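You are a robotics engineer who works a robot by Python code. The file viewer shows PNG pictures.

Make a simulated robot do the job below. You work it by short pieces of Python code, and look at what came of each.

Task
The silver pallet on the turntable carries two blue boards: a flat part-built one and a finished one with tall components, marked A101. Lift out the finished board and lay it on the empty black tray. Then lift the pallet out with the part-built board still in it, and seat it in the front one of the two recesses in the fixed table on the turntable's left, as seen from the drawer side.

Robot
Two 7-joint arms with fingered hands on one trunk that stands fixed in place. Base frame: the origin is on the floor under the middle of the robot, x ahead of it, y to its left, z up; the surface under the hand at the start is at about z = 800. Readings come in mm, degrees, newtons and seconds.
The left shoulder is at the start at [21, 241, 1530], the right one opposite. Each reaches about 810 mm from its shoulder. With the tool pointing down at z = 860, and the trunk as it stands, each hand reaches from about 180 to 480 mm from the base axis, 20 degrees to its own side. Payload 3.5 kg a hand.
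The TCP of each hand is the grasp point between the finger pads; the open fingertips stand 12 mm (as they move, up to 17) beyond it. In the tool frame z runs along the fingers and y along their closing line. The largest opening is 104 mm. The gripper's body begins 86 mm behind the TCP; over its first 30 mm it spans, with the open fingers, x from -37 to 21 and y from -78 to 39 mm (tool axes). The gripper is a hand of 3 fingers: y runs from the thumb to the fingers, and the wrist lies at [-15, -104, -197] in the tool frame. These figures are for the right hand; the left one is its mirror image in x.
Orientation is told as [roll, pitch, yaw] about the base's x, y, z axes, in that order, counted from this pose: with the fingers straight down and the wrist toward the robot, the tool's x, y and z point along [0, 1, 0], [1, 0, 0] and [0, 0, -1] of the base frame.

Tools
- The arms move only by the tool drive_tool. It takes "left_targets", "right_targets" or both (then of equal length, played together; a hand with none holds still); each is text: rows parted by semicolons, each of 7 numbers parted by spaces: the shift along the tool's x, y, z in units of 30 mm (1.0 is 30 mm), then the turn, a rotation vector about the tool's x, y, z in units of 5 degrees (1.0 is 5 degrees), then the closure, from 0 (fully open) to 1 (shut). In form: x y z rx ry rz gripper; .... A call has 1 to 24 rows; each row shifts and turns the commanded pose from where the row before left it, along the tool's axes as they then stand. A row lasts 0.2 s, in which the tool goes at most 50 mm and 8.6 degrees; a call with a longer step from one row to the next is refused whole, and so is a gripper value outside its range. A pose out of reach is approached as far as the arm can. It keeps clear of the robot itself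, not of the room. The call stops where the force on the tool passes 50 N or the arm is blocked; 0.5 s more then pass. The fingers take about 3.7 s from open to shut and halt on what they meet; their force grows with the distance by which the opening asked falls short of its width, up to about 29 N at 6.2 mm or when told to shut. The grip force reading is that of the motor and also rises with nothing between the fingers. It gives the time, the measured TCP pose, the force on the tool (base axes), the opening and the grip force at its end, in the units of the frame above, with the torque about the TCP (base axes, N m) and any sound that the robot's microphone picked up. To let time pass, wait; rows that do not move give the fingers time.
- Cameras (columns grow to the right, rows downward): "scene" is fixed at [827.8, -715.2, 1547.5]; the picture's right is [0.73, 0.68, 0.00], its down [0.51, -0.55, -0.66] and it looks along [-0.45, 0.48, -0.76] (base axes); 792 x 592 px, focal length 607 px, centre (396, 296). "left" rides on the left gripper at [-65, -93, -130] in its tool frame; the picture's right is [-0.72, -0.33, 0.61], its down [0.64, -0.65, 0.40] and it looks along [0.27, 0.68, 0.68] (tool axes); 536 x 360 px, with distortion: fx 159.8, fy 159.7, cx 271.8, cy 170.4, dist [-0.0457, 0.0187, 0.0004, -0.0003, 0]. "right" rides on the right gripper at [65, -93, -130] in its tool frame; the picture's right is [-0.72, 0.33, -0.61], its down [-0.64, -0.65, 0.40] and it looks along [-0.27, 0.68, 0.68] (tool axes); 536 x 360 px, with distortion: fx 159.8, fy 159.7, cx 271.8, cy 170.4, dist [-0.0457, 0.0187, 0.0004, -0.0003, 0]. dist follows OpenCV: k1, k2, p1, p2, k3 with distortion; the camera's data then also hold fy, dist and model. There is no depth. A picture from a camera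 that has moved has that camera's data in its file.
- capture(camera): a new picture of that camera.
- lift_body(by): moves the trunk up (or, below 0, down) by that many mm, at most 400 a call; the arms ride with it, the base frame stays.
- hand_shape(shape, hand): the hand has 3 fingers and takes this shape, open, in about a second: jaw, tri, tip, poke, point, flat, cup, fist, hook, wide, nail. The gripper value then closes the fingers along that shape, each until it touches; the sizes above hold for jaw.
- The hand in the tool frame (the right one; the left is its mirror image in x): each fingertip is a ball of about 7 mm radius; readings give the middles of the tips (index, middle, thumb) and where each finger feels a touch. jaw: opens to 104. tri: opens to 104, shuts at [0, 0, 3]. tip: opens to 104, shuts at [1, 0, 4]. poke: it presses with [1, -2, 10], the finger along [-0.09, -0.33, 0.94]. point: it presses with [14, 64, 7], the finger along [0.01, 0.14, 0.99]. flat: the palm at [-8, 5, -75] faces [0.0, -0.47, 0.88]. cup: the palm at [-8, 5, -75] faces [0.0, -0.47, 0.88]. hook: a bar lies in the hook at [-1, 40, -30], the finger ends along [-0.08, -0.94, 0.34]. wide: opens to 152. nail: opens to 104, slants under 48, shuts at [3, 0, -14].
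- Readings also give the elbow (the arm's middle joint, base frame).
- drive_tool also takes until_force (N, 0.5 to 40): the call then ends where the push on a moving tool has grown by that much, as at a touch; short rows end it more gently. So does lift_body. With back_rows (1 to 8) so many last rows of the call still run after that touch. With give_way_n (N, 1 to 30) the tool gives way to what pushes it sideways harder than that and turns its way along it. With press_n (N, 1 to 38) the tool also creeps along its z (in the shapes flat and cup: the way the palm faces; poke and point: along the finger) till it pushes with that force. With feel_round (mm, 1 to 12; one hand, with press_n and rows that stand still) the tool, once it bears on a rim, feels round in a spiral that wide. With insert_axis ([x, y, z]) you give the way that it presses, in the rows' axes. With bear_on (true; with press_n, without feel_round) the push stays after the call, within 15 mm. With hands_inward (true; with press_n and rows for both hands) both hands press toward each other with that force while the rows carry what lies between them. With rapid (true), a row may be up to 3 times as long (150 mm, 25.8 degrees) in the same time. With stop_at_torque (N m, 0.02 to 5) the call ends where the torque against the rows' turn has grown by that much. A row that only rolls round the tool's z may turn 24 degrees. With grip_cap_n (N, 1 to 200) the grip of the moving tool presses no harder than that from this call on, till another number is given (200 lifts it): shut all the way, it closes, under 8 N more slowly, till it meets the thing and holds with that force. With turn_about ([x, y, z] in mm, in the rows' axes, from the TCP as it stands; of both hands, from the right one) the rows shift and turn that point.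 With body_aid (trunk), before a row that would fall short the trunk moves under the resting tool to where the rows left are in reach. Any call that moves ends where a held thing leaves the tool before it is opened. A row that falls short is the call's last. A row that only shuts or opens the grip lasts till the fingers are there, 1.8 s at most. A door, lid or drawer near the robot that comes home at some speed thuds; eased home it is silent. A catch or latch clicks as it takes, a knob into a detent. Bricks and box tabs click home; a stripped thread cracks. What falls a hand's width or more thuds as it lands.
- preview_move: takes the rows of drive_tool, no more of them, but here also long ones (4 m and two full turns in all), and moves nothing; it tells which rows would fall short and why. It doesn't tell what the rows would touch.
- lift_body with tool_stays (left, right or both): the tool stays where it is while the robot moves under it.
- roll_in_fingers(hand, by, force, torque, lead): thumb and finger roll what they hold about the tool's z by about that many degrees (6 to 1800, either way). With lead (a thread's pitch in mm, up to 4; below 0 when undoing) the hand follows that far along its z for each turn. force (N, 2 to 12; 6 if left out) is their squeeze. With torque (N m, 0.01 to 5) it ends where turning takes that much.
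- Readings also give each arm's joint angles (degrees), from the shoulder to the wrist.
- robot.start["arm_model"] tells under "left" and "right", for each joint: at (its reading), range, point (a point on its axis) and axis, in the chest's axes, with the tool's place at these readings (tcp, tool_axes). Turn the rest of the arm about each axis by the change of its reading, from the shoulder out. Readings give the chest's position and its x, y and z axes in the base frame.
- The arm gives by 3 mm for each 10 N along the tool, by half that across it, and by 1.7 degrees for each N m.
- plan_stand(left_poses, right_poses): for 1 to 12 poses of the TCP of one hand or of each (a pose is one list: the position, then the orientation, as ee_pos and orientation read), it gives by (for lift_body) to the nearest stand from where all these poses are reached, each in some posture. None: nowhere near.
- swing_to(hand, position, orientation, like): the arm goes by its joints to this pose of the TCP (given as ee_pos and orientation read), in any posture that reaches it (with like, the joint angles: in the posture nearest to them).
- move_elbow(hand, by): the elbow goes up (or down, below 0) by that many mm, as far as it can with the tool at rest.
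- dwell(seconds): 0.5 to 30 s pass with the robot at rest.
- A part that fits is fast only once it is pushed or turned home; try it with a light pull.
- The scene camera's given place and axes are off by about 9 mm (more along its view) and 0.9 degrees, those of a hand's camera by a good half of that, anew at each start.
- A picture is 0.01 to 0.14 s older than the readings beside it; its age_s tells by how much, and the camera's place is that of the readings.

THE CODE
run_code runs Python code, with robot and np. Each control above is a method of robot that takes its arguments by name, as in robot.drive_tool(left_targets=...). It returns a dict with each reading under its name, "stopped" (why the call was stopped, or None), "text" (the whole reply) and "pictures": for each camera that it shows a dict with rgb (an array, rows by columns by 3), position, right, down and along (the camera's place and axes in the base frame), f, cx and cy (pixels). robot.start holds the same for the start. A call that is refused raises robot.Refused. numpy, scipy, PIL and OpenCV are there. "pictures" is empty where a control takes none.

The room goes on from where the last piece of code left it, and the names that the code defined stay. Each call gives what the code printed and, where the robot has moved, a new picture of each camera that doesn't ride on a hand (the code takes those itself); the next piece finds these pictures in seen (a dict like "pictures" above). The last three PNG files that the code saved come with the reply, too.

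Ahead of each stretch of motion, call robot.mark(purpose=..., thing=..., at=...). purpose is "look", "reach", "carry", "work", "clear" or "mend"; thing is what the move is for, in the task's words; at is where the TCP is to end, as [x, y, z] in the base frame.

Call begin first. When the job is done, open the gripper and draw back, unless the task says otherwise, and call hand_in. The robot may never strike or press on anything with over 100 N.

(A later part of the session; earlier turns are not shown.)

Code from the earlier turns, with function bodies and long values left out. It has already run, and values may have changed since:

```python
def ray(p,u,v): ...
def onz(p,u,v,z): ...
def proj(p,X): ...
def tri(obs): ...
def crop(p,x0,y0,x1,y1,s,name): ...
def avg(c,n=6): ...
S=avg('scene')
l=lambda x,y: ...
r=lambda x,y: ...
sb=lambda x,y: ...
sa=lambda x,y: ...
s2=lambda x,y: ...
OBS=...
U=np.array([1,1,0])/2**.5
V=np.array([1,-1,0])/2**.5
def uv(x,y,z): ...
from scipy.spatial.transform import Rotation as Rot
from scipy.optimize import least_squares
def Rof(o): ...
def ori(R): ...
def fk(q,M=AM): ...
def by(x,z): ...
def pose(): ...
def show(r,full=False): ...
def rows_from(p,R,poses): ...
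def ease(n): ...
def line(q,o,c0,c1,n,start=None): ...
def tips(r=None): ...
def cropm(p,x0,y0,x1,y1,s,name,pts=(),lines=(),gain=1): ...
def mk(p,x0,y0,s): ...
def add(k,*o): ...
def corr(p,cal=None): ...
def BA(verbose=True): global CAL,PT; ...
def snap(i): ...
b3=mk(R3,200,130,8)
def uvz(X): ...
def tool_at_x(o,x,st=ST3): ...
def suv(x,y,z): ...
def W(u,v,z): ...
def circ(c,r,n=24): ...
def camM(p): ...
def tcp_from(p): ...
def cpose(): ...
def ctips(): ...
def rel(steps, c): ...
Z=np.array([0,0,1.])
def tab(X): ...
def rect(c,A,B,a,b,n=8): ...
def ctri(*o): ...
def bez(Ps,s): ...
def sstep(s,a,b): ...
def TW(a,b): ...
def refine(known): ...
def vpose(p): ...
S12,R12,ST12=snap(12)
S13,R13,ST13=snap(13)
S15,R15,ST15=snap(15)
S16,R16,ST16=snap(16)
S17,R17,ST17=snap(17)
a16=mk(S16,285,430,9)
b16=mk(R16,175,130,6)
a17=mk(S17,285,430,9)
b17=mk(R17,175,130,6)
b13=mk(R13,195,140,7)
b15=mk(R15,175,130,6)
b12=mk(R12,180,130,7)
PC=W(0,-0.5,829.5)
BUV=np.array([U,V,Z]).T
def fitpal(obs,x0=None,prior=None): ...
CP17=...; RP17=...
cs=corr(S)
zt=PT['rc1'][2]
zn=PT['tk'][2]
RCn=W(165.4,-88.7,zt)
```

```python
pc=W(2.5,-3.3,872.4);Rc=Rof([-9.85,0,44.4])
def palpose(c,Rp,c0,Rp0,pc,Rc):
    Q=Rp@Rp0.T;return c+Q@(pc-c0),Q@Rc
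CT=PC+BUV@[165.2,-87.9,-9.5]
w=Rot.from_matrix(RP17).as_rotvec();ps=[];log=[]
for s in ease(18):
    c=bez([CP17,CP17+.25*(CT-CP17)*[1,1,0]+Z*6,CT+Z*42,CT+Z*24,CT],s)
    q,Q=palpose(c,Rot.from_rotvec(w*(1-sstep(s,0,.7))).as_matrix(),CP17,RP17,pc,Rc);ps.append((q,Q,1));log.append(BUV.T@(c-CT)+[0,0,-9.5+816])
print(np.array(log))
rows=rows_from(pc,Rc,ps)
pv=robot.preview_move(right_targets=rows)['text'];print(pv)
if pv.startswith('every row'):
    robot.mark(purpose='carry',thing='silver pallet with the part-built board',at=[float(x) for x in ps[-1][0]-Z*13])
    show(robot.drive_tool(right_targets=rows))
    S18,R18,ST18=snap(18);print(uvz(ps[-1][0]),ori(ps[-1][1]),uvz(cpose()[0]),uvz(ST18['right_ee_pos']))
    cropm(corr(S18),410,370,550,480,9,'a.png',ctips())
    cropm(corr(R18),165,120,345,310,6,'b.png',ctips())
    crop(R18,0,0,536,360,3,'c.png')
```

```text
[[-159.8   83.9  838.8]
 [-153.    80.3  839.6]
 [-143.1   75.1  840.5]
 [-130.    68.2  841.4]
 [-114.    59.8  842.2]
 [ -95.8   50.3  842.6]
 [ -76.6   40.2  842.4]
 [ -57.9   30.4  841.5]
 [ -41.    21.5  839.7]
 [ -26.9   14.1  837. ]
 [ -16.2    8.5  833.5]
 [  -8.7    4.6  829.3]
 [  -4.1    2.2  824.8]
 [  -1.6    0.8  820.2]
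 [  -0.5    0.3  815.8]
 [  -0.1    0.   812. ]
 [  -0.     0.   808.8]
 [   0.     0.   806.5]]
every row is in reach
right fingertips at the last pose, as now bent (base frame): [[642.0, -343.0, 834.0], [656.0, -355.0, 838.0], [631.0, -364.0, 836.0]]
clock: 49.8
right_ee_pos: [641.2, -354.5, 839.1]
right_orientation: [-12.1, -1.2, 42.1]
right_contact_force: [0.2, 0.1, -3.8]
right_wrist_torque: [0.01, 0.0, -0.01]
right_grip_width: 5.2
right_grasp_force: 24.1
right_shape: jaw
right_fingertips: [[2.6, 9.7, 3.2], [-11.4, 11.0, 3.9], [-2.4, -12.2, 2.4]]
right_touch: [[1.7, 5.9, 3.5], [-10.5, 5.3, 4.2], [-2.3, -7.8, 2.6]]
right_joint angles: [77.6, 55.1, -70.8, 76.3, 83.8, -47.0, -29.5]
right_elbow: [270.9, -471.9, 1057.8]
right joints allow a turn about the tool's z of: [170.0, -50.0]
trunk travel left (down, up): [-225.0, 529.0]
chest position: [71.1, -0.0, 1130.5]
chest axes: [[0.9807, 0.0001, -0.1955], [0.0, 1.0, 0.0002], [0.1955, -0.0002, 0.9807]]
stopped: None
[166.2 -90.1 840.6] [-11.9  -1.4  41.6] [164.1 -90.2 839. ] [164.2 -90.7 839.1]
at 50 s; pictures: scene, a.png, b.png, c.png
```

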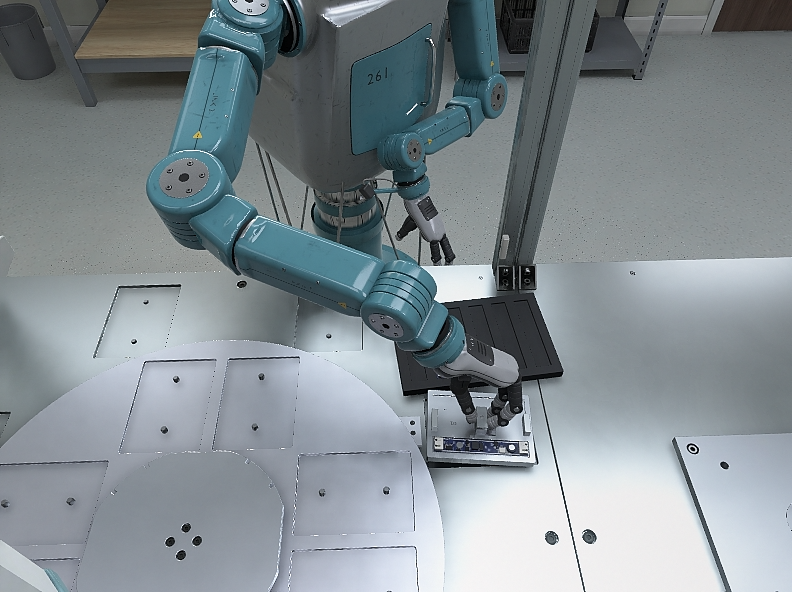

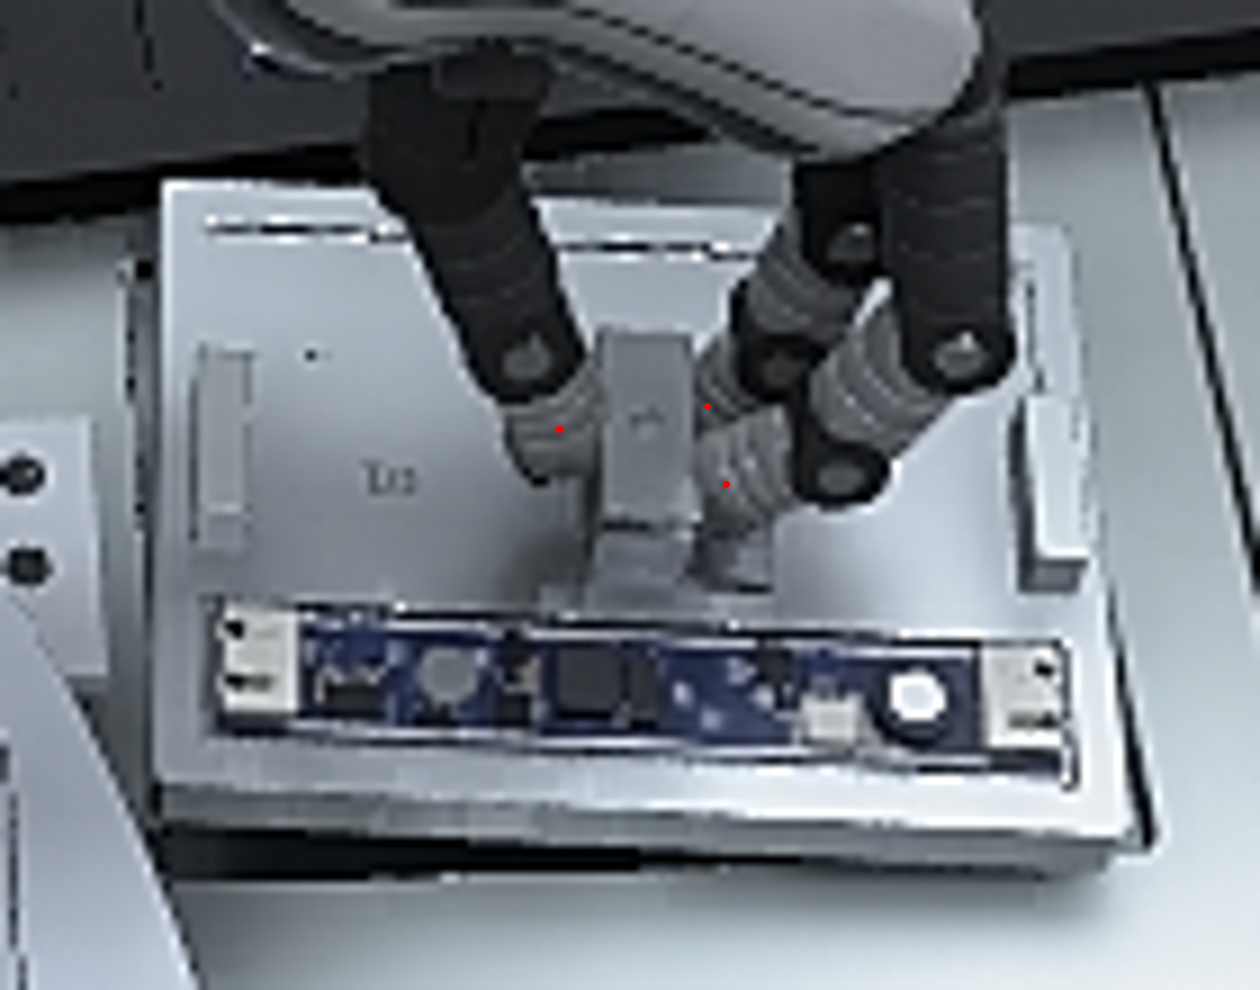

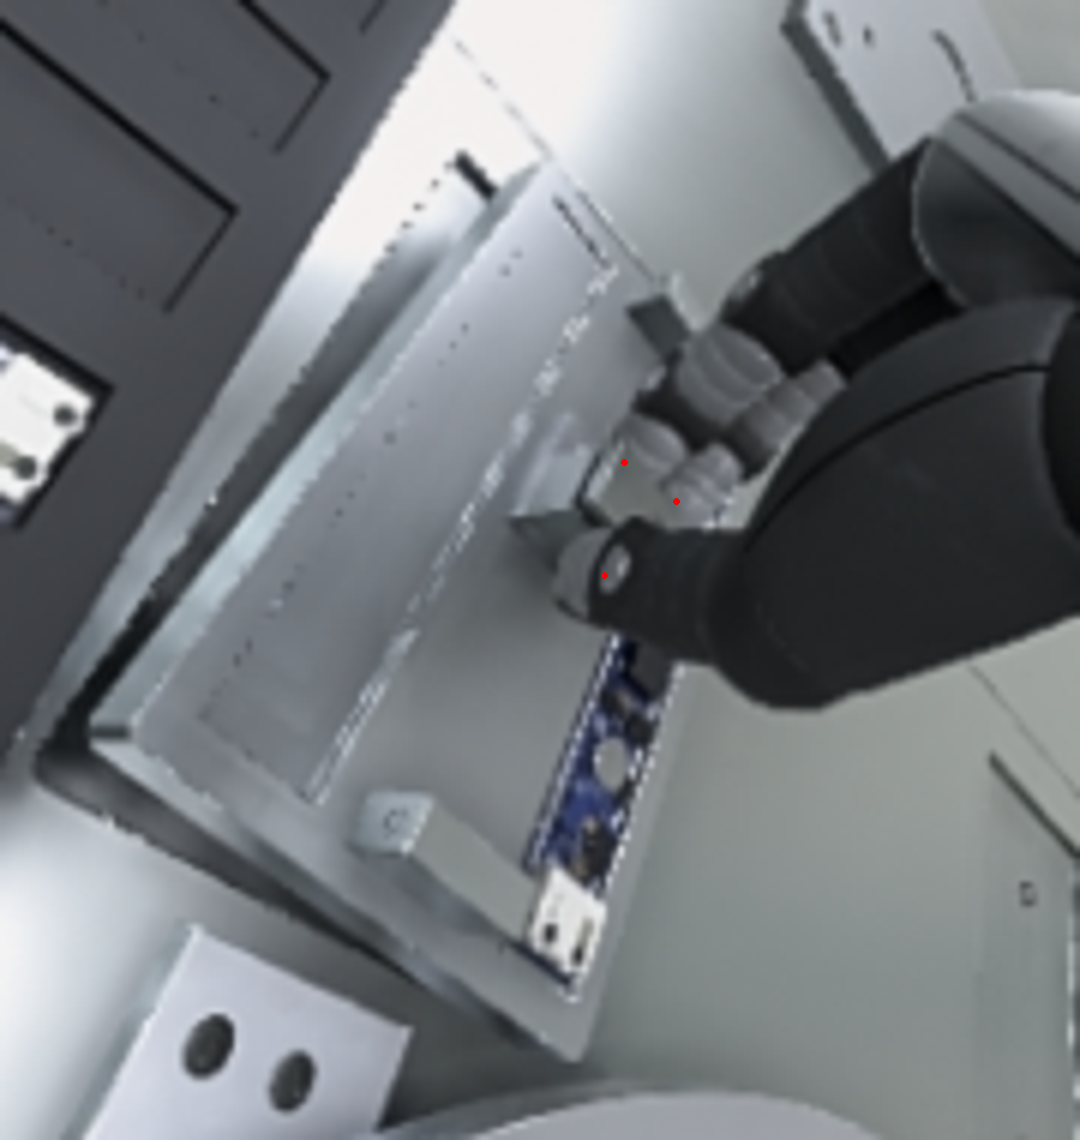

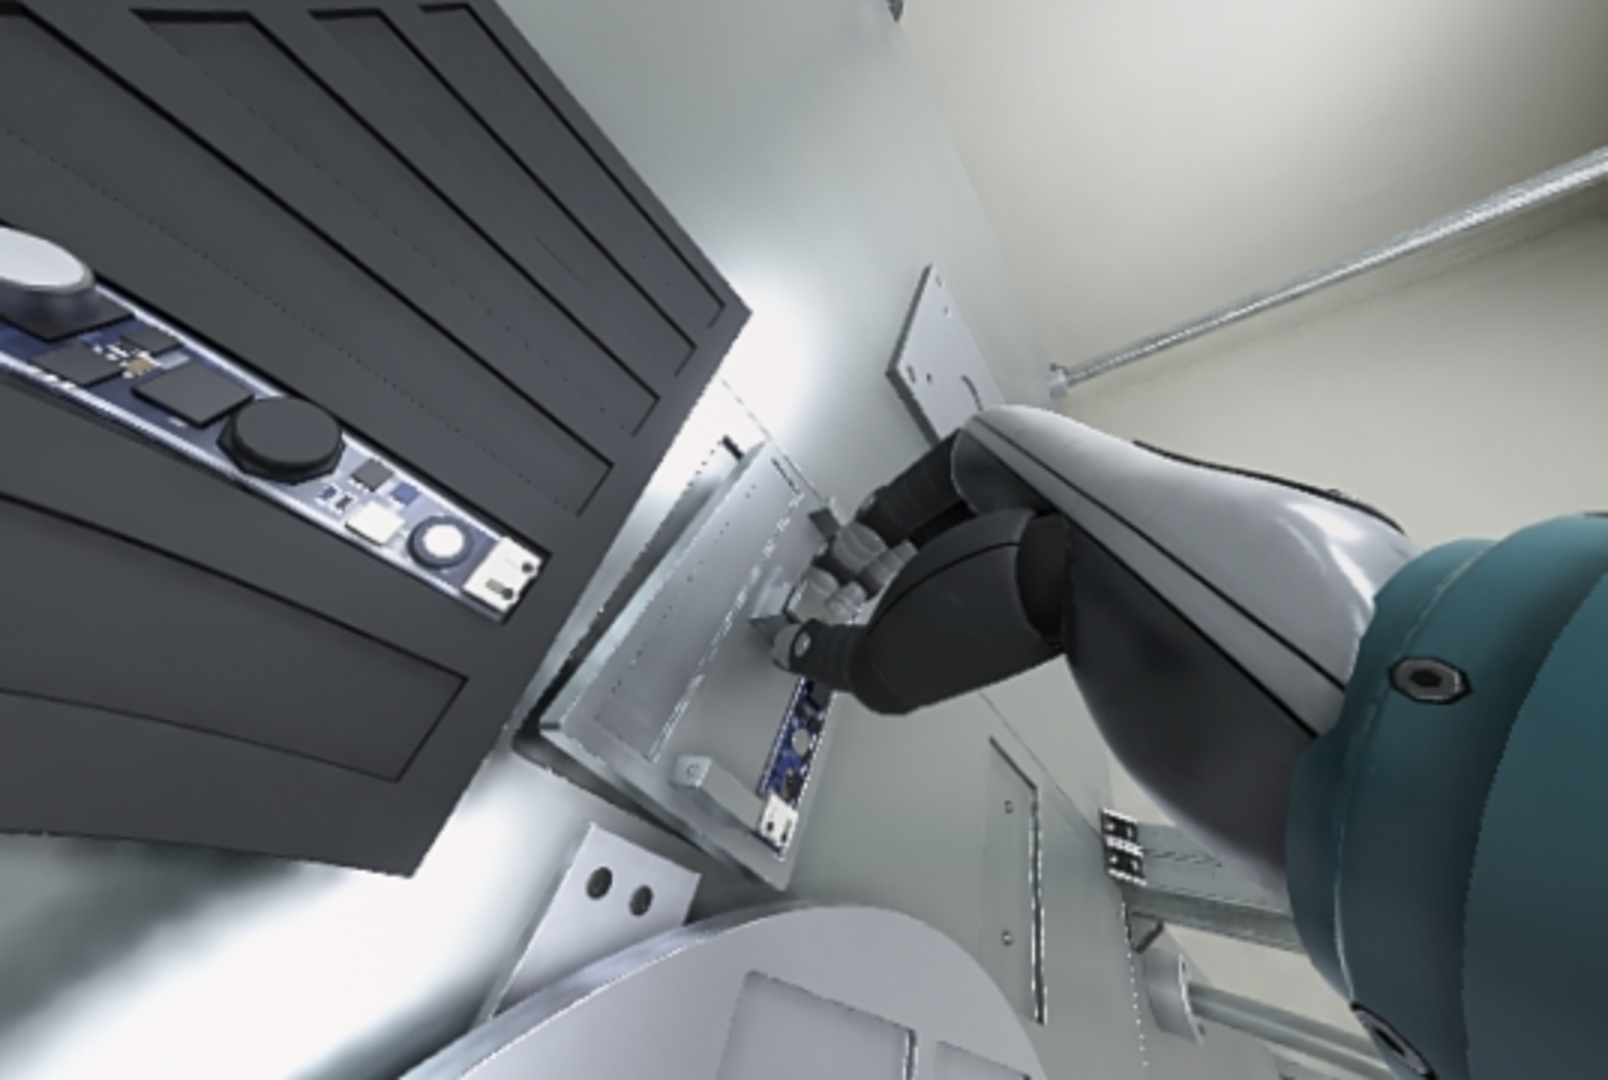

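```python
a18=mk(S18,410,370,9);b18=mk(R18,165,120,6);c18=mk(R18,0,0,3)
add('h1',b18(208,1047));add('h2',b18(292,1081));add('rc1',b18(460,150));add('rc3',b18(29,768));add('tr3',c18(752,313));add('tr4',c18(413,876));add('pl1',b18(796,17))
BA(False)
for k in ['h1','h2','rc1','rc2','rc3','tr3','tr4','pl1','pinA','pinB','hand','pk1','pk2']:print(k,uvz(PT[k]),[np.round(proj(corr(p),PT[k])[0]-[u,v],1).tolist() for p,u,v in OBS[k]])
RP18,CP18=fitpal([('g1',a18(234,627)),('g1',b18(550,932)),('g2',a18(233,680)),('g2',b18(579,956)),('pk1',a18(209,224)),('pk1',b18(198,714)),('pk2',a18(1026,268)),('pk2',b18(555,196)),('f1',a18(1044,668)),('f2',a18(1051,721)),('fcap',a18(917,696)),('pad',a18(449,674)),('pad',b18(611,763)),('hand',a18(648,423))],[165,-88,-10,0,0,0])
```

```text
cost 56.578815519791384 261
s [-0.3, 10.83, 5.79, -0.35, -0.14, -0.1, 0.07]
l [0.3, -3.4, -3.92, -0.25, -0.06, -0.09, -0.02]
r [-1.85, -4.49, -1.11, -0.15, 0.49, -0.59, -0.24]
L0 [0.01, -0.08, -0.03, -0.02, -0.0, -0.01]
R0 [0.26, -0.04, -0.18, 0.07, 0.03, -0.07]
R10 [0.51, -0.05, -0.21, -0.0, 0.06, -0.0]
R12 [-0.63, -0.05, -0.21, 0.0, -0.06, 0.01]
R13 [-0.29, -0.19, 0.38, 0.03, -0.04, 0.03]
R15 [-0.09, 0.32, -0.05, -0.05, -0.02, -0.0]
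R16 [0.38, 0.19, 0.07, -0.07, 0.09, 0.01]
R17 [0.25, 0.32, -0.06, -0.1, 0.06, 0.01]
R18 [-0.1, -0.35, 0.16, 0.03, 0.02, 0.01]
R2 [-0.36, -0.25, -0.01, 0.05, -0.02, -0.05]
R3 [-0.02, 0.02, 0.13, 0.0, -0.07, 0.02]
h1 [ 75.4 -99.8 806.6] [[-0.1, -0.0], [0.1, 0.0], [-0.1, -0.1], [0.1, 0.0], [-0.1, -0.1], [0.1, -0.0]]
h2 [ 75.5 -84.8 806.6] [[-0.2, 0.1], [-0.1, 0.2], [-0.2, -0.0], [-0.1, -0.1], [0.1, 0.0]]
rc1 [ 234.9 -139.4  799.5] [[-0.0, -0.1], [-0.1, -0.3], [-0.2, -0.5], [0.2, 0.7]]
rc2 [234.9 -38.  799.6] [[-0.0, -0.1], [-0.2, -0.1], [-0.3, -0.1], [0.2, 0.4]]
rc3 [  94.3 -139.4  799.6] [[-0.3, -0.1], [-0.6, 0.4], [0.4, -0.2]]
tr3 [ 293.4 -170.5  813.5] [[-0.1, 0.6], [-0.5, -0.1], [-0.0, 0.5], [-0.2, 0.0], [0.2, -0.6], [-0.4, -0.0]]
tr4 [  65.7 -145.   813.4] [[0.3, -0.0], [0.1, -0.3], [0.5, -0.1], [0.2, 0.1], [0.7, 0.1], [-0.4, -0.2]]
pl1 [419.  -65.6 809.3] [[-0.2, 0.1], [-0.2, -0.5], [0.0, -0.0], [0.1, 0.2], [0.1, -0.3]]
pinA [125.3 -89.2 795.3] [[-0.2, 0.2], [-0.1, -0.3], [-0.2, -0.1], [0.1, -0.4], [-0.1, -0.1]]
pinB [203.3 -89.3 795.3] [[-0.1, 0.1], [-0.2, 0.1], [-0.1, -0.3], [0.1, -0.2], [-0.2, 0.3]]
hand [ -0.1  -0.2 853.3] [[0.0, 0.0], [0.2, -0.1], [-0.1, -0.0], [-0.1, -0.1]]
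pk1 [-61.7 -42.2 830.1] [[-0.0, -0.0], [-0.0, -0.0]]
pk2 [ 61.5 -42.3 830.2] [[-0.3, -0.2], [0.1, 0.2], [0.2, 0.2], [-0.4, -0.0]]
pallet shift uvz [163.3 -85.8 -10.7] rot about U,V,Z [1.11, -1.14, -4.58] sd [0.08, 0.11, 0.16, 0.26, 0.18, 0.09]
[0.0, 0.1, 0.1, 0.4, 0.4, 0.1, -0.1, -0.2, 0.0, 0.2, -0.0, -0.2, -0.1, -0.2, -0.0, -0.0, -0.0, 0.2, -0.4, -0.1, -0.2, -0.0, -0.1, 0.0, 0.2, -0.1, 0.1, -0.1]
at 50 s; pictures: none, as the robot has not moved
```

```python
pc=W(164.2,-90.4,839.0);Rc=Rof([-12.1,-1.2,42.1])
CT=PC+BUV@[164.8,-87.9,-12.7]
w=Rot.from_matrix(RP18).as_rotvec();ps=[]
for s in ease(5):
    q,Q=palpose(CP18+s*(CT-CP18),Rot.from_rotvec(w*(1-s)).as_matrix(),CP18,RP18,pc,Rc);ps.append((q,Q,1))
show(robot.drive_tool(right_targets=rows_from(pc,Rc,ps)))
S19,R19,ST19=snap(19);print(uvz(ps[-1][0]),ori(ps[-1][1]),uvz(cpose()[0]),uvz(ST19['right_ee_pos']))
cropm(corr(S19),410,370,550,480,9,'a.png')
cropm(corr(R19),165,120,345,310,6,'b.png')
```

```text
clock: 51.3
right_ee_pos: [640.6, -352.8, 837.6]
right_orientation: [-13.3, -2.2, 46.5]
right_contact_force: [-1.6, -2.6, -4.0]
right_wrist_torque: [-0.03, 0.04, -0.07]
right_grip_width: 4.3
right_grasp_force: 24.2
right_shape: jaw
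right_fingertips: [[12.9, 7.3, 5.3], [-11.4, 11.0, 3.9], [-1.7, -13.7, 2.9]]
right_touch: [[12.6, 2.9, 3.0], [-11.2, 7.6, 4.2], [-1.2, -9.0, 3.6]]
right_joint angles: [76.2, 55.5, -69.5, 75.8, 87.7, -46.2, -37.2]
right_elbow: [268.1, -473.5, 1053.6]
right joints allow a turn about the tool's z of: [180.0, -50.0]
trunk travel left (down, up): [-225.0, 529.0]
chest position: [71.0, -0.2, 1130.5]
chest axes: [[0.9807, 0.0001, -0.1954], [0.0, 1.0, 0.0004], [0.1954, -0.0004, 0.9807]]
stopped: None
[164.9 -92.9 836.9] [-13.2  -2.4  46.7] [164.2 -92.5 837.1] [164.9 -92.3 837.6]
at 51 s; pictures: scene, a.png, b.png
```

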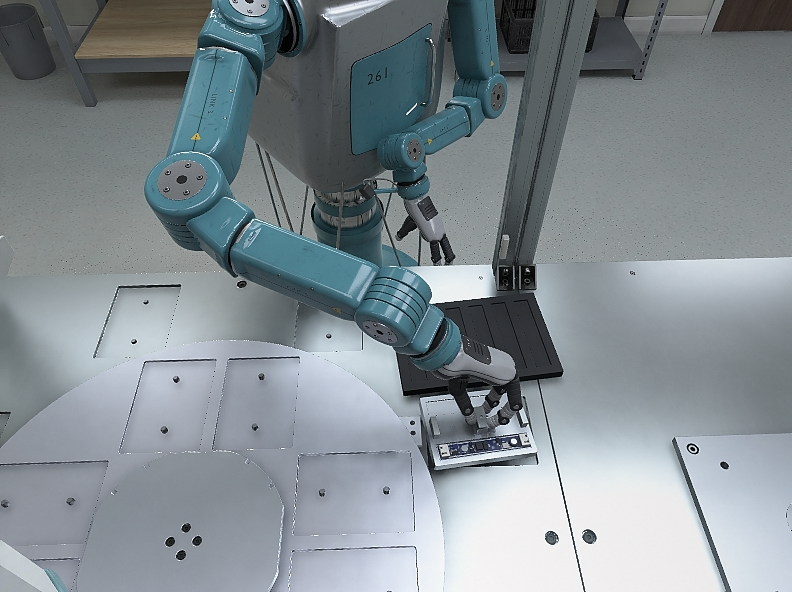

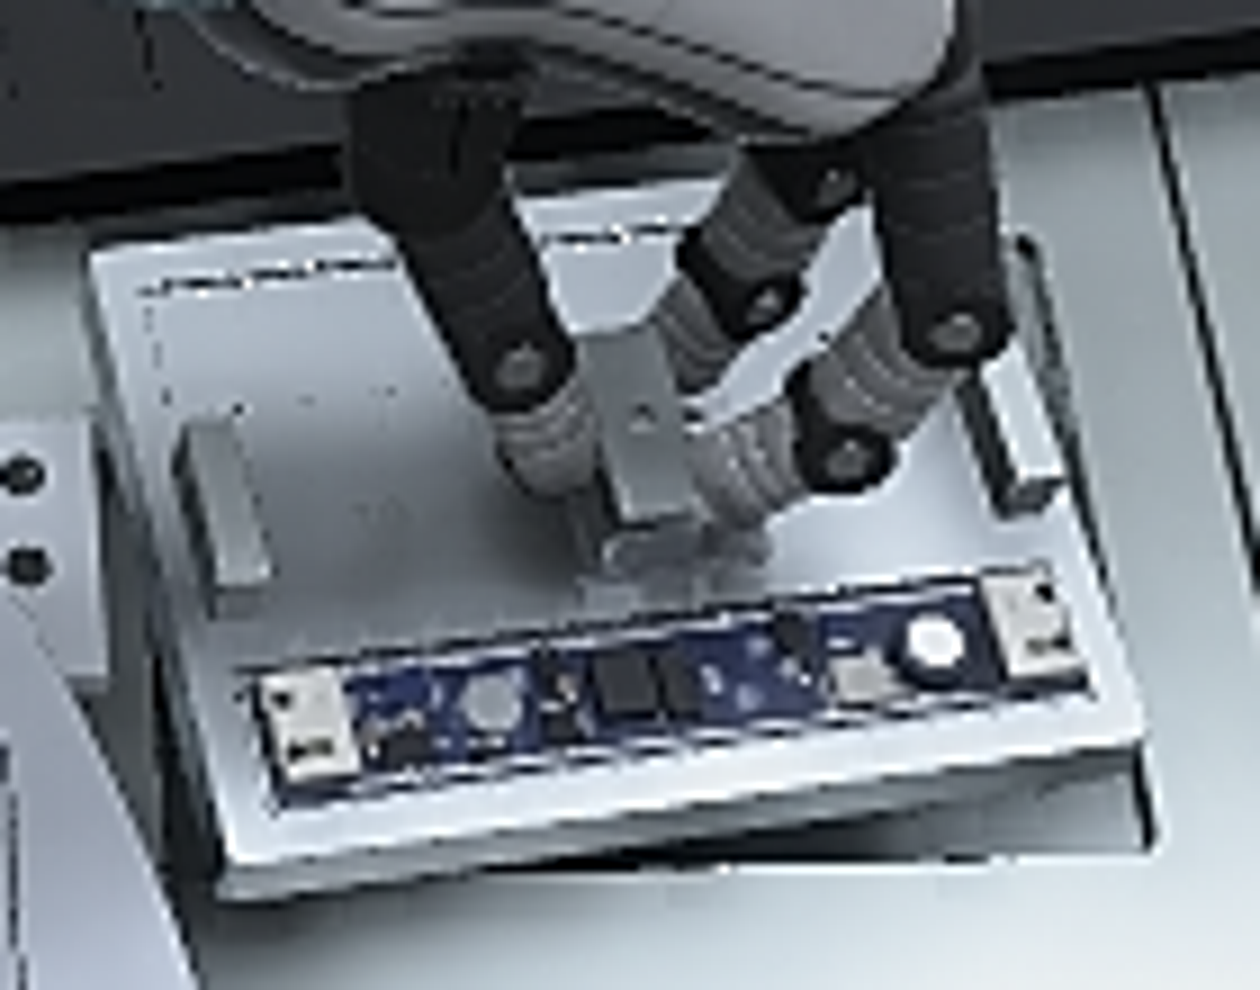

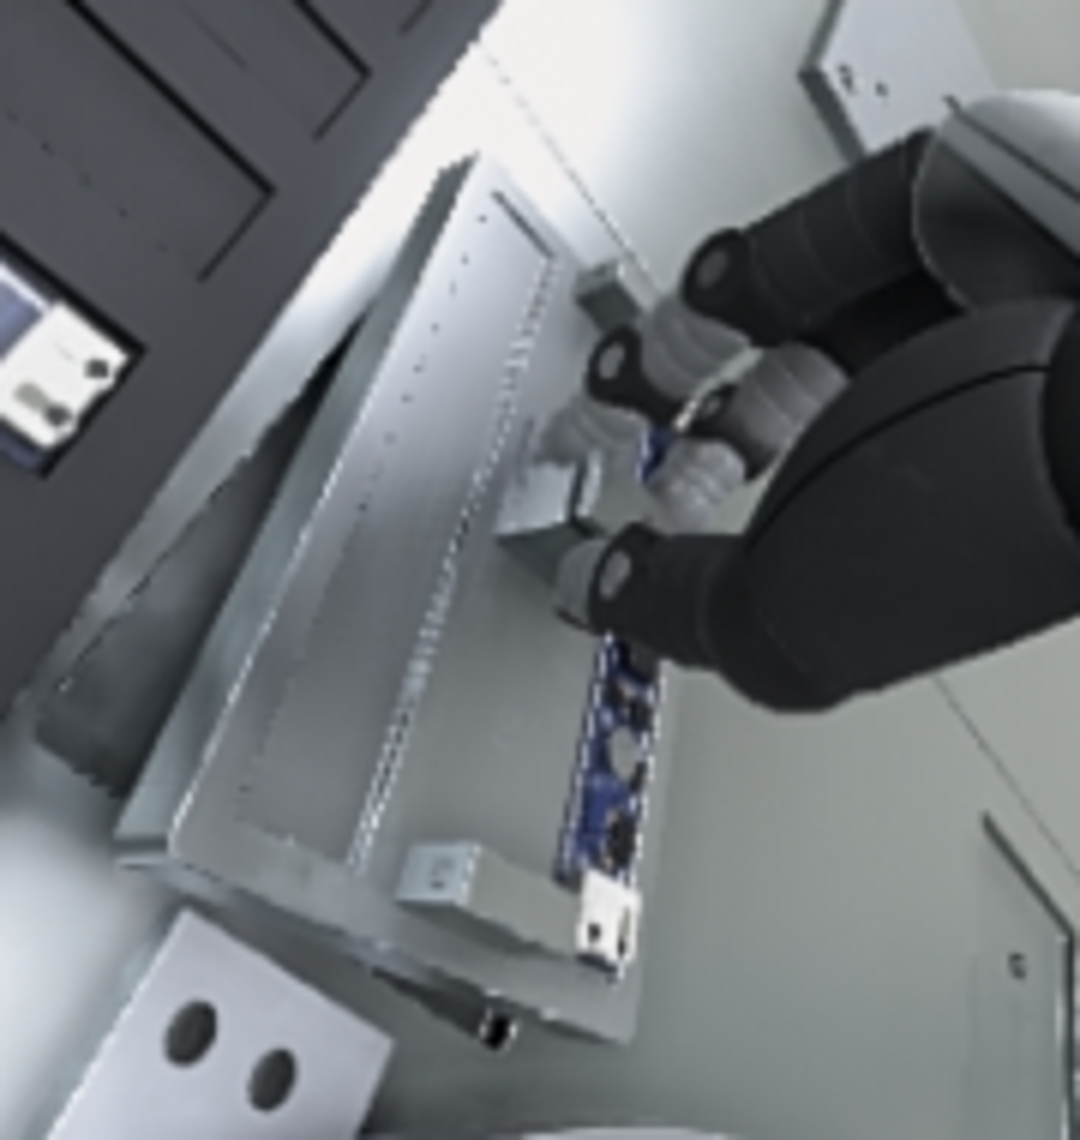

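```python
A=[robot.capture(camera='scene')['pictures']['scene'] for i in range(4)]
print([float(np.abs(a['rgb'][380:480,410:550].astype(float)-S19['rgb'][380:480,410:550]).mean().round(2)) for a in A])
S20,R20,ST20=snap(20);print(uvz(cpose()[0]),ori(cpose()[1]))
cropm(corr(S20),410,370,550,480,9,'a.png')
cropm(corr(R20),165,120,345,310,6,'b.png')
```

```text
[0.62, 0.61, 0.62, 0.62]
[164.2 -92.5 837.1] [-13.3  -2.3  46.6]
at 51 s; pictures: a.png, b.png
```

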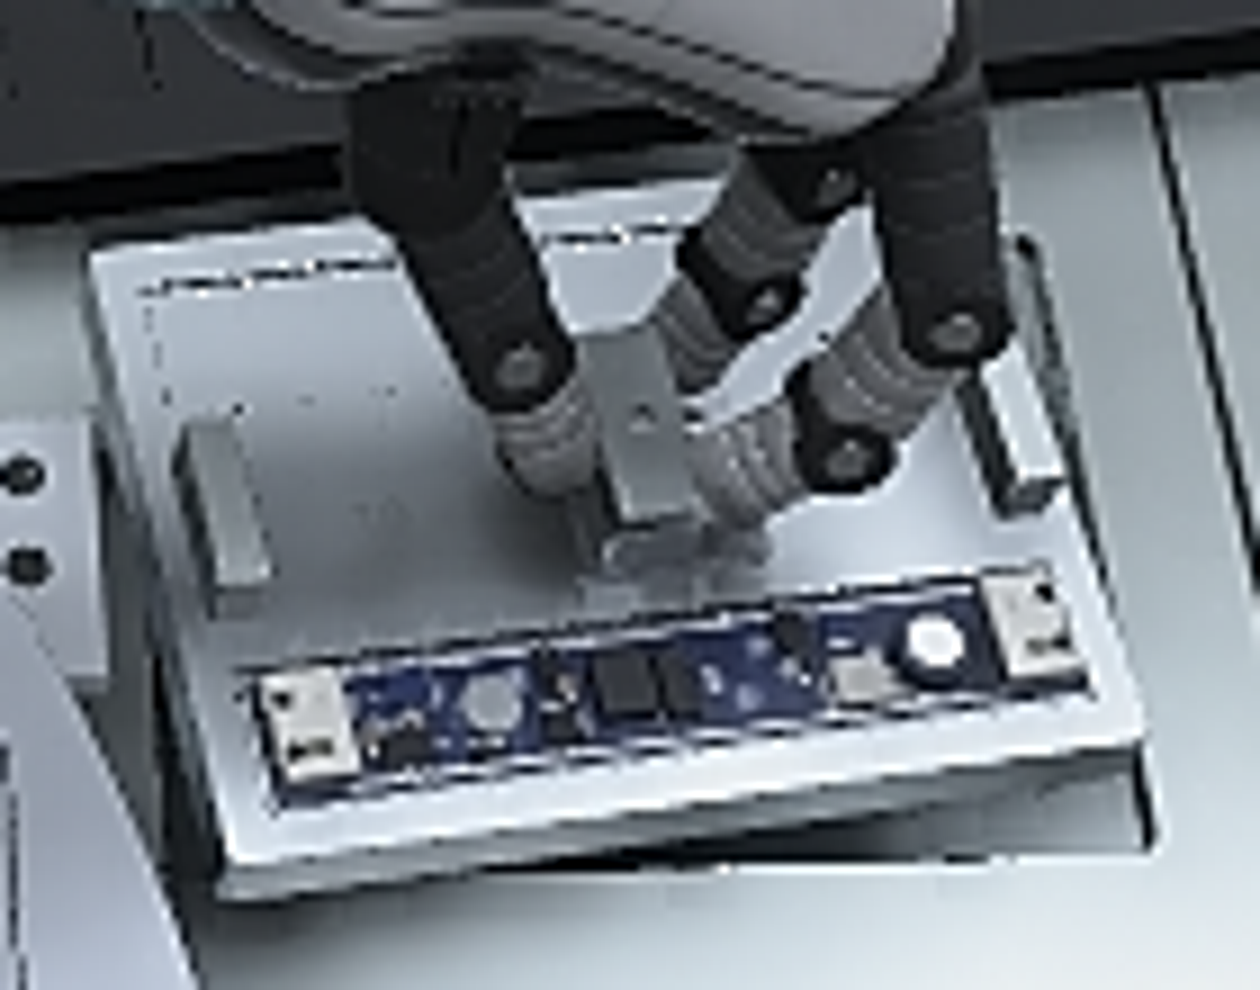

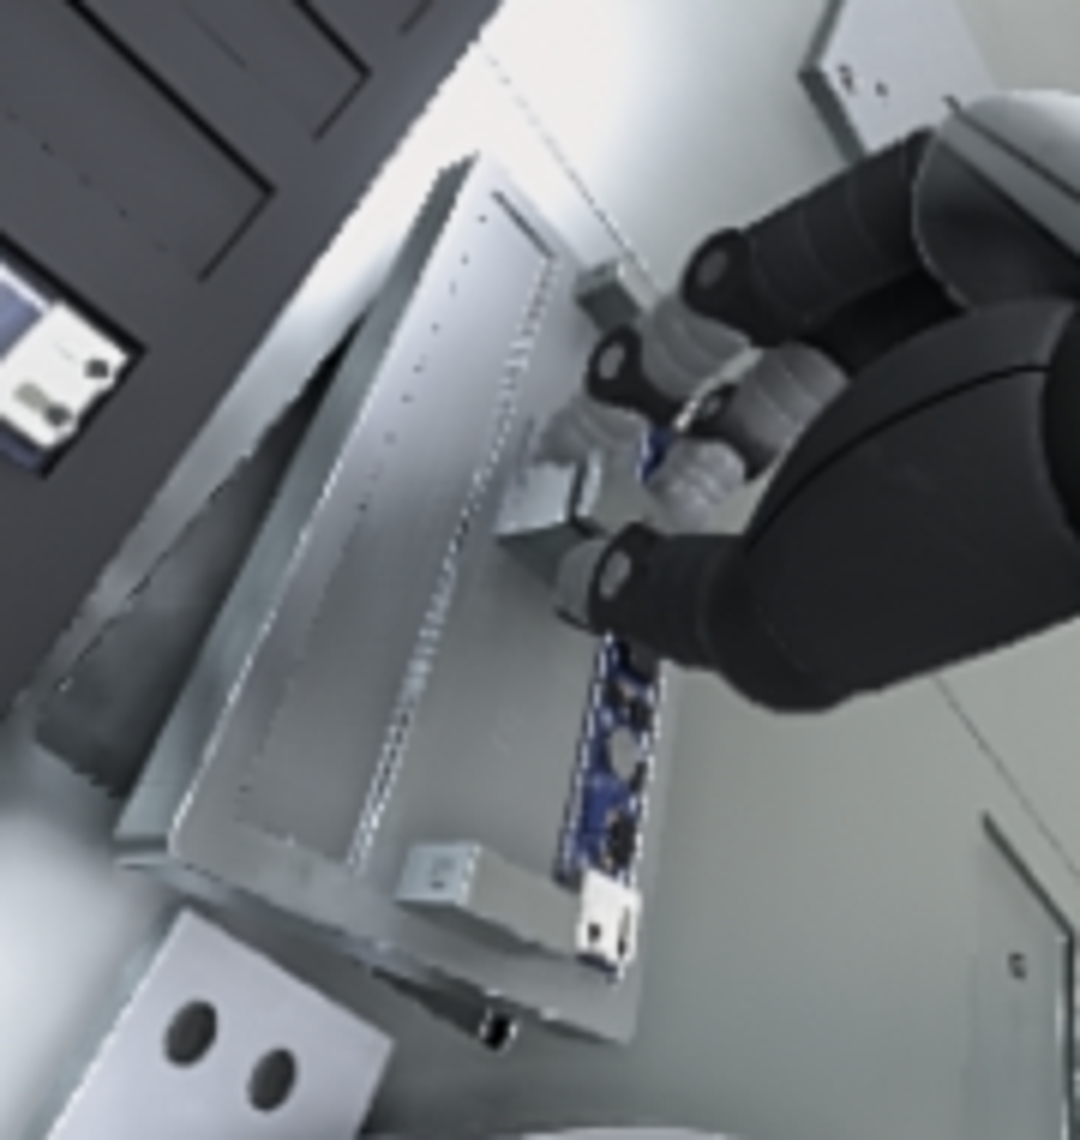

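```python
a=mk(S19,410,370,9);b=mk(R19,165,120,6)
refine([(b(190,1033),PT['h1']),(b(272,1080),PT['h2']),(b(815,66),PT['pl1'])])
RP19,CP19=fitpal([('g1',a(282,698)),('g1',b(595,932)),('g2',a(296,751)),('g2',b(622,947)),('pk1',a(140,287)),('pk1',b(233,826)),('pk2',b(495,189)),('f1',a(1045,593)),('f2',a(1064,643)),('fcap',a(933,640)),('pad',a(495,701)),('pad',b(625,752)),('hand',a(643,420))],[165,-88,-10,0,0,0])
def corners(R,c): return np.array([uvz(c+R@(BUV@[i*69-.3,j*49-.5,-13.5])) for i,j in [(-1,-1),(1,-1),(1,1),(-1,1)]])
print(corners(RP19,CP19));print(corners(RP18,CP18))
print([ (c,robot.capture(camera=c)['pictures'][c]['age_s']) for c in ['scene','right']*3])
```

```text
refine [0.3, 0.02, -0.0, 0.01, -0.0, -0.02] [0.1, 0.1, 0.0, -0.1, -0.1, -0.2]
pallet shift uvz [161.2 -88.4 -13.7] rot about U,V,Z [2.58, -5.07, 9.31] sd [0.08, 0.12, 0.16, 0.24, 0.17, 0.09]
[-0.2, 0.2, 0.2, 0.8, -0.0, 0.4, 0.0, 0.0, 0.2, 0.8, 0.7, -1.5, -0.5, 0.0, -0.3, -0.5, -0.5, -0.7, -0.0, -0.3, -0.5, 0.4, -0.3, 0.5, -0.1, -0.1]
[[  84.  -126.9  810.8]
 [ 219.6 -149.5  799.2]
 [ 235.3  -52.9  794.1]
 [  99.6  -30.3  805.7]]
[[  97.9 -141.4  807.7]
 [ 235.5 -130.4  804.8]
 [ 227.6  -32.8  803. ]
 [  90.1  -43.8  805.9]]
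[('scene', 0.087), ('right', 0.089), ('scene', 0.087), ('right', 0.089), ('scene', 0.087), ('right', 0.089)]
at 51 s; pictures: none, as the robot has not moved
```

```python
robot.mark(purpose='mend',thing='silver pallet with the part-built board',at=[float(x) for x in W(165,-91,828)])
show(robot.drive_tool(right_targets='0 0 0 0 0 0 1; 0 0 0 0 0 0 1; 0 0 0 0 0 0 1',grip_cap_n=11))
S21,R21,ST21=snap(21);print(uvz(cpose()[0]),uvz(ST21['right_ee_pos']))
cropm(corr(S21),410,370,550,480,9,'a.png')
cropm(corr(R21),165,120,345,310,6,'b.png')
```

```text
clock: 52.4
right_ee_pos: [640.9, -354.2, 837.6]
right_orientation: [-13.1, -2.2, 46.6]
right_contact_force: [0.5, 1.1, -4.4]
right_mean force: [-0.3, -0.13, -4.39]
right_wrist_torque: [0.01, 0.02, 0.01]
right_grip_width: 5.9
right_grasp_force: 11.2
right_shape: jaw
right_fingertips: [[6.3, 9.1, 4.0], [-12.2, 10.1, 3.9], [-0.8, -13.9, 2.8]]
right_touch: [[6.2, 5.5, 4.8], [-11.1, 4.6, 3.2], [-0.2, -9.9, 4.0]]
right_joint angles: [76.2, 55.4, -69.5, 75.8, 87.8, -46.2, -37.3]
right_elbow: [268.1, -473.5, 1053.6]
right joints allow a turn about the tool's z of: [180.0, -50.0]
trunk travel left (down, up): [-225.0, 529.0]
chest position: [71.1, -0.0, 1130.5]
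chest axes: [[0.9807, 0.0, -0.1955], [0.0, 1.0, 0.0002], [0.1955, -0.0002, 0.9807]]
stopped: None
[164.2 -93.2 837.6] [164.2 -91.1 837.6]
at 52 s; pictures: scene, a.png, b.png
```

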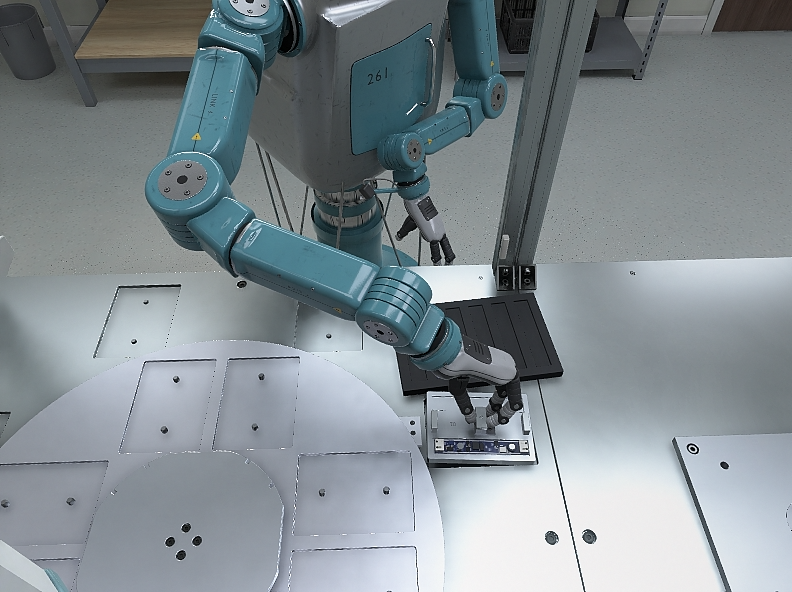

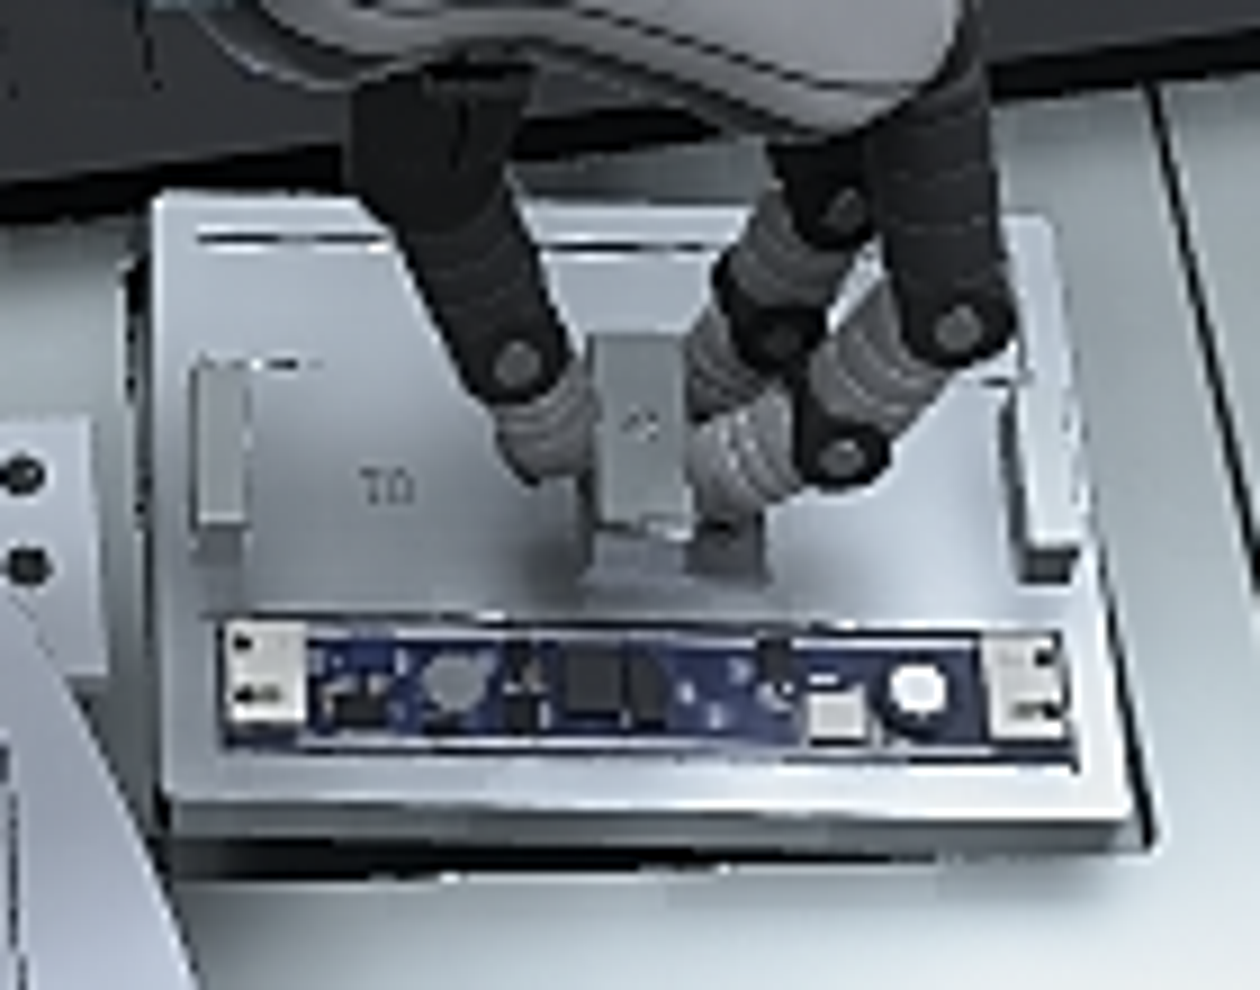

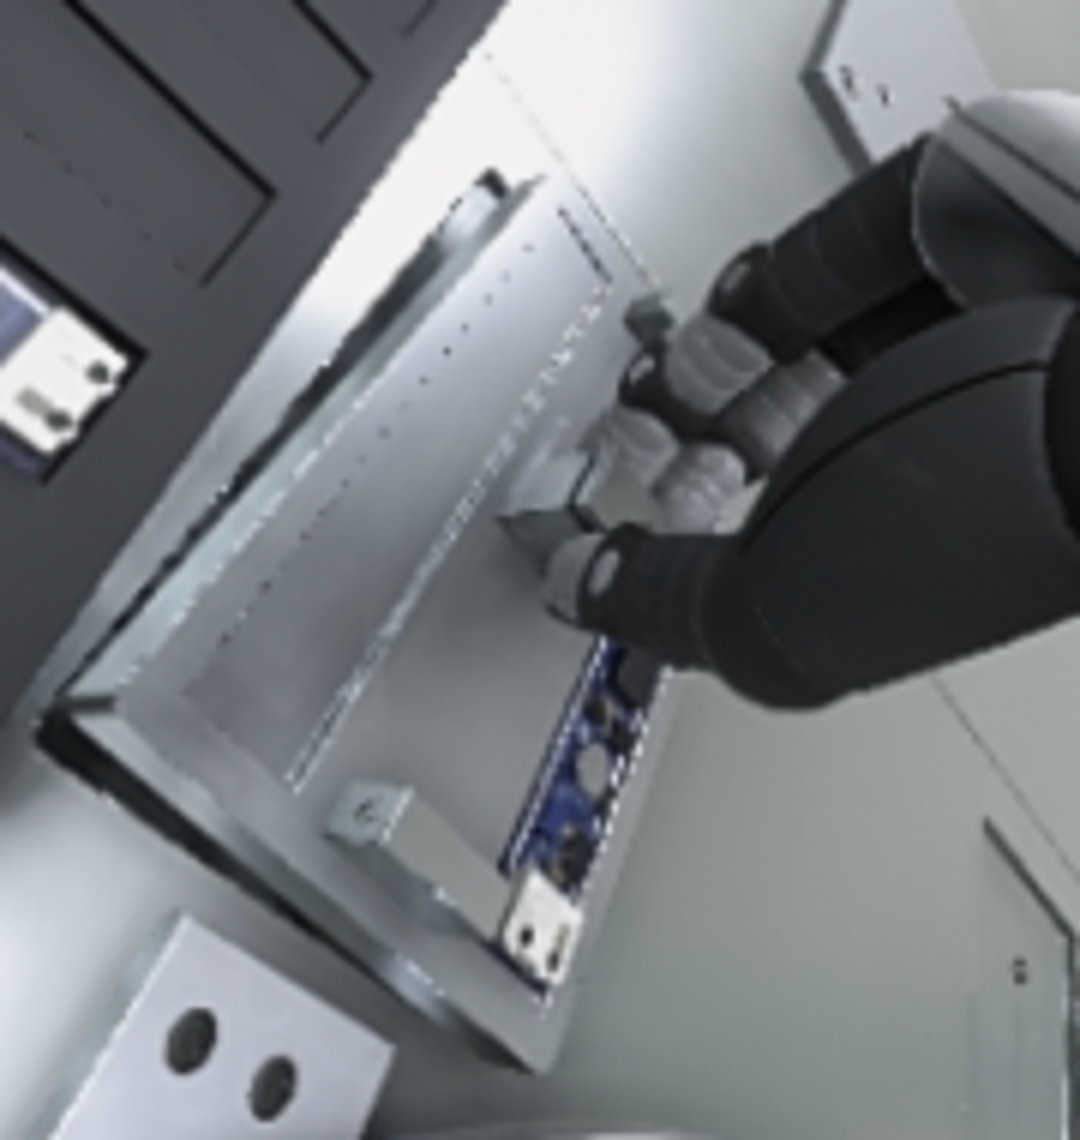

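```python
a=mk(S21,410,370,9);b=mk(R21,165,120,6)
refine([(b(190,1041),PT['h1']),(b(273,1088),PT['h2']),(b(817,68),PT['pl1']),(b(492,165),PT['rc1'])])
RP21,CP21=fitpal([('g1',a(241,641)),('g1',b(526,935)),('g2',a(244,694)),('g2',b(554,961)),('pk1',a(196,234)),('pk1',b(180,690)),('pk2',b(560,204)),('f1',a(1045,657)),('f2',a(1053,709)),('fcap',a(918,689)),('pad',a(454,681)),('pad',b(594,767)),('hand',a(640,428))],[165,-88,-10,0,0,0])
print(corners(RP21,CP21))
```

```text
refine [-0.22, 0.18, 1.32, -0.0, -0.01, -0.01] [0.1, -0.1, -0.0, -0.2, -0.1, -0.1, -0.2, 0.5]
pallet shift uvz [163.7 -88.  -14.9] rot about U,V,Z [1.3, -0.62, -2.74] sd [0.08, 0.13, 0.17, 0.29, 0.18, 0.1]
[-0.1, 0.0, -0.1, 0.4, -0.0, 0.1, -0.3, -0.1, 0.5, 0.6, 0.6, -0.2, -0.3, 0.1, -0.2, -0.0, -0.4, -0.3, -0.1, -0.3, -0.1, -0.0, -0.1, 0.3, 0.5, -0.6]
[[  96.7 -141.6  803. ]
 [ 234.5 -135.   801.5]
 [ 229.8  -37.1  799.3]
 [  92.   -43.7  800.8]]
at 52 s; pictures: none, as the robot has not moved
```

```python
robot.mark(purpose='carry',thing='silver pallet with the part-built board',at=[float(x) for x in W(165.3,-92.5,830)])
pc=W(164.3,-92.3,837.3);Rc=Rof([-13.2,-2.2,46.6])
CT=PC+BUV@[164.8,-87.9,-14.6]
w=Rot.from_matrix(RP21).as_rotvec();ps=[]
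wt=np.radians(BUV@[0.4,-0.1,0])
for s in ease(5):
    q,Q=palpose(CP21+s*(CT-CP21),Rot.from_rotvec(w*(1-s)+wt*s).as_matrix(),CP21,RP21,pc,Rc);ps.append((q,Q,1))
show(robot.drive_tool(right_targets=rows_from(pc,Rc,ps)))
S22,R22,ST22=snap(22);print(uvz(ps[-1][0]),ori(ps[-1][1]),uvz(cpose()[0]),uvz(ST22['right_ee_pos']))
cropm(corr(S22),410,370,550,480,9,'a.png')
cropm(corr(R22),165,120,345,310,6,'b.png')
```

```text
clock: 53.7
right_ee_pos: [640.3, -351.2, 837.2]
right_orientation: [-14.1, -2.6, 49.1]
right_contact_force: [1.0, -0.3, -5.1]
right_wrist_torque: [0.02, 0.02, 0.04]
right_grip_width: 4.8
right_grasp_force: 10.6
right_shape: jaw
right_fingertips: [[6.6, 10.4, 5.8], [-10.9, 9.9, 3.7], [0.0, -13.8, 4.1]]
right_touch: [[6.3, 6.1, 3.6], [-10.7, 4.6, 4.1], [0.0, -9.1, 4.2]]
right_joint angles: [76.5, 55.8, -70.6, 75.7, 90.3, -45.2, -41.5]
right_elbow: [267.1, -477.1, 1057.5]
right joints allow a turn about the tool's z of: [180.0, -50.0]
trunk travel left (down, up): [-225.0, 529.0]
chest position: [71.0, -0.0, 1130.7]
chest axes: [[0.9807, 0.0, -0.1953], [0.0, 1.0, 0.0002], [0.1953, -0.0002, 0.9807]]
stopped: None
[165.  -92.5 837.5] [-14.1  -2.7  49.4] [163.9 -93.9 837.2] [165.9 -93.6 837.2]
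at 54 s; pictures: scene, a.png, b.png
```

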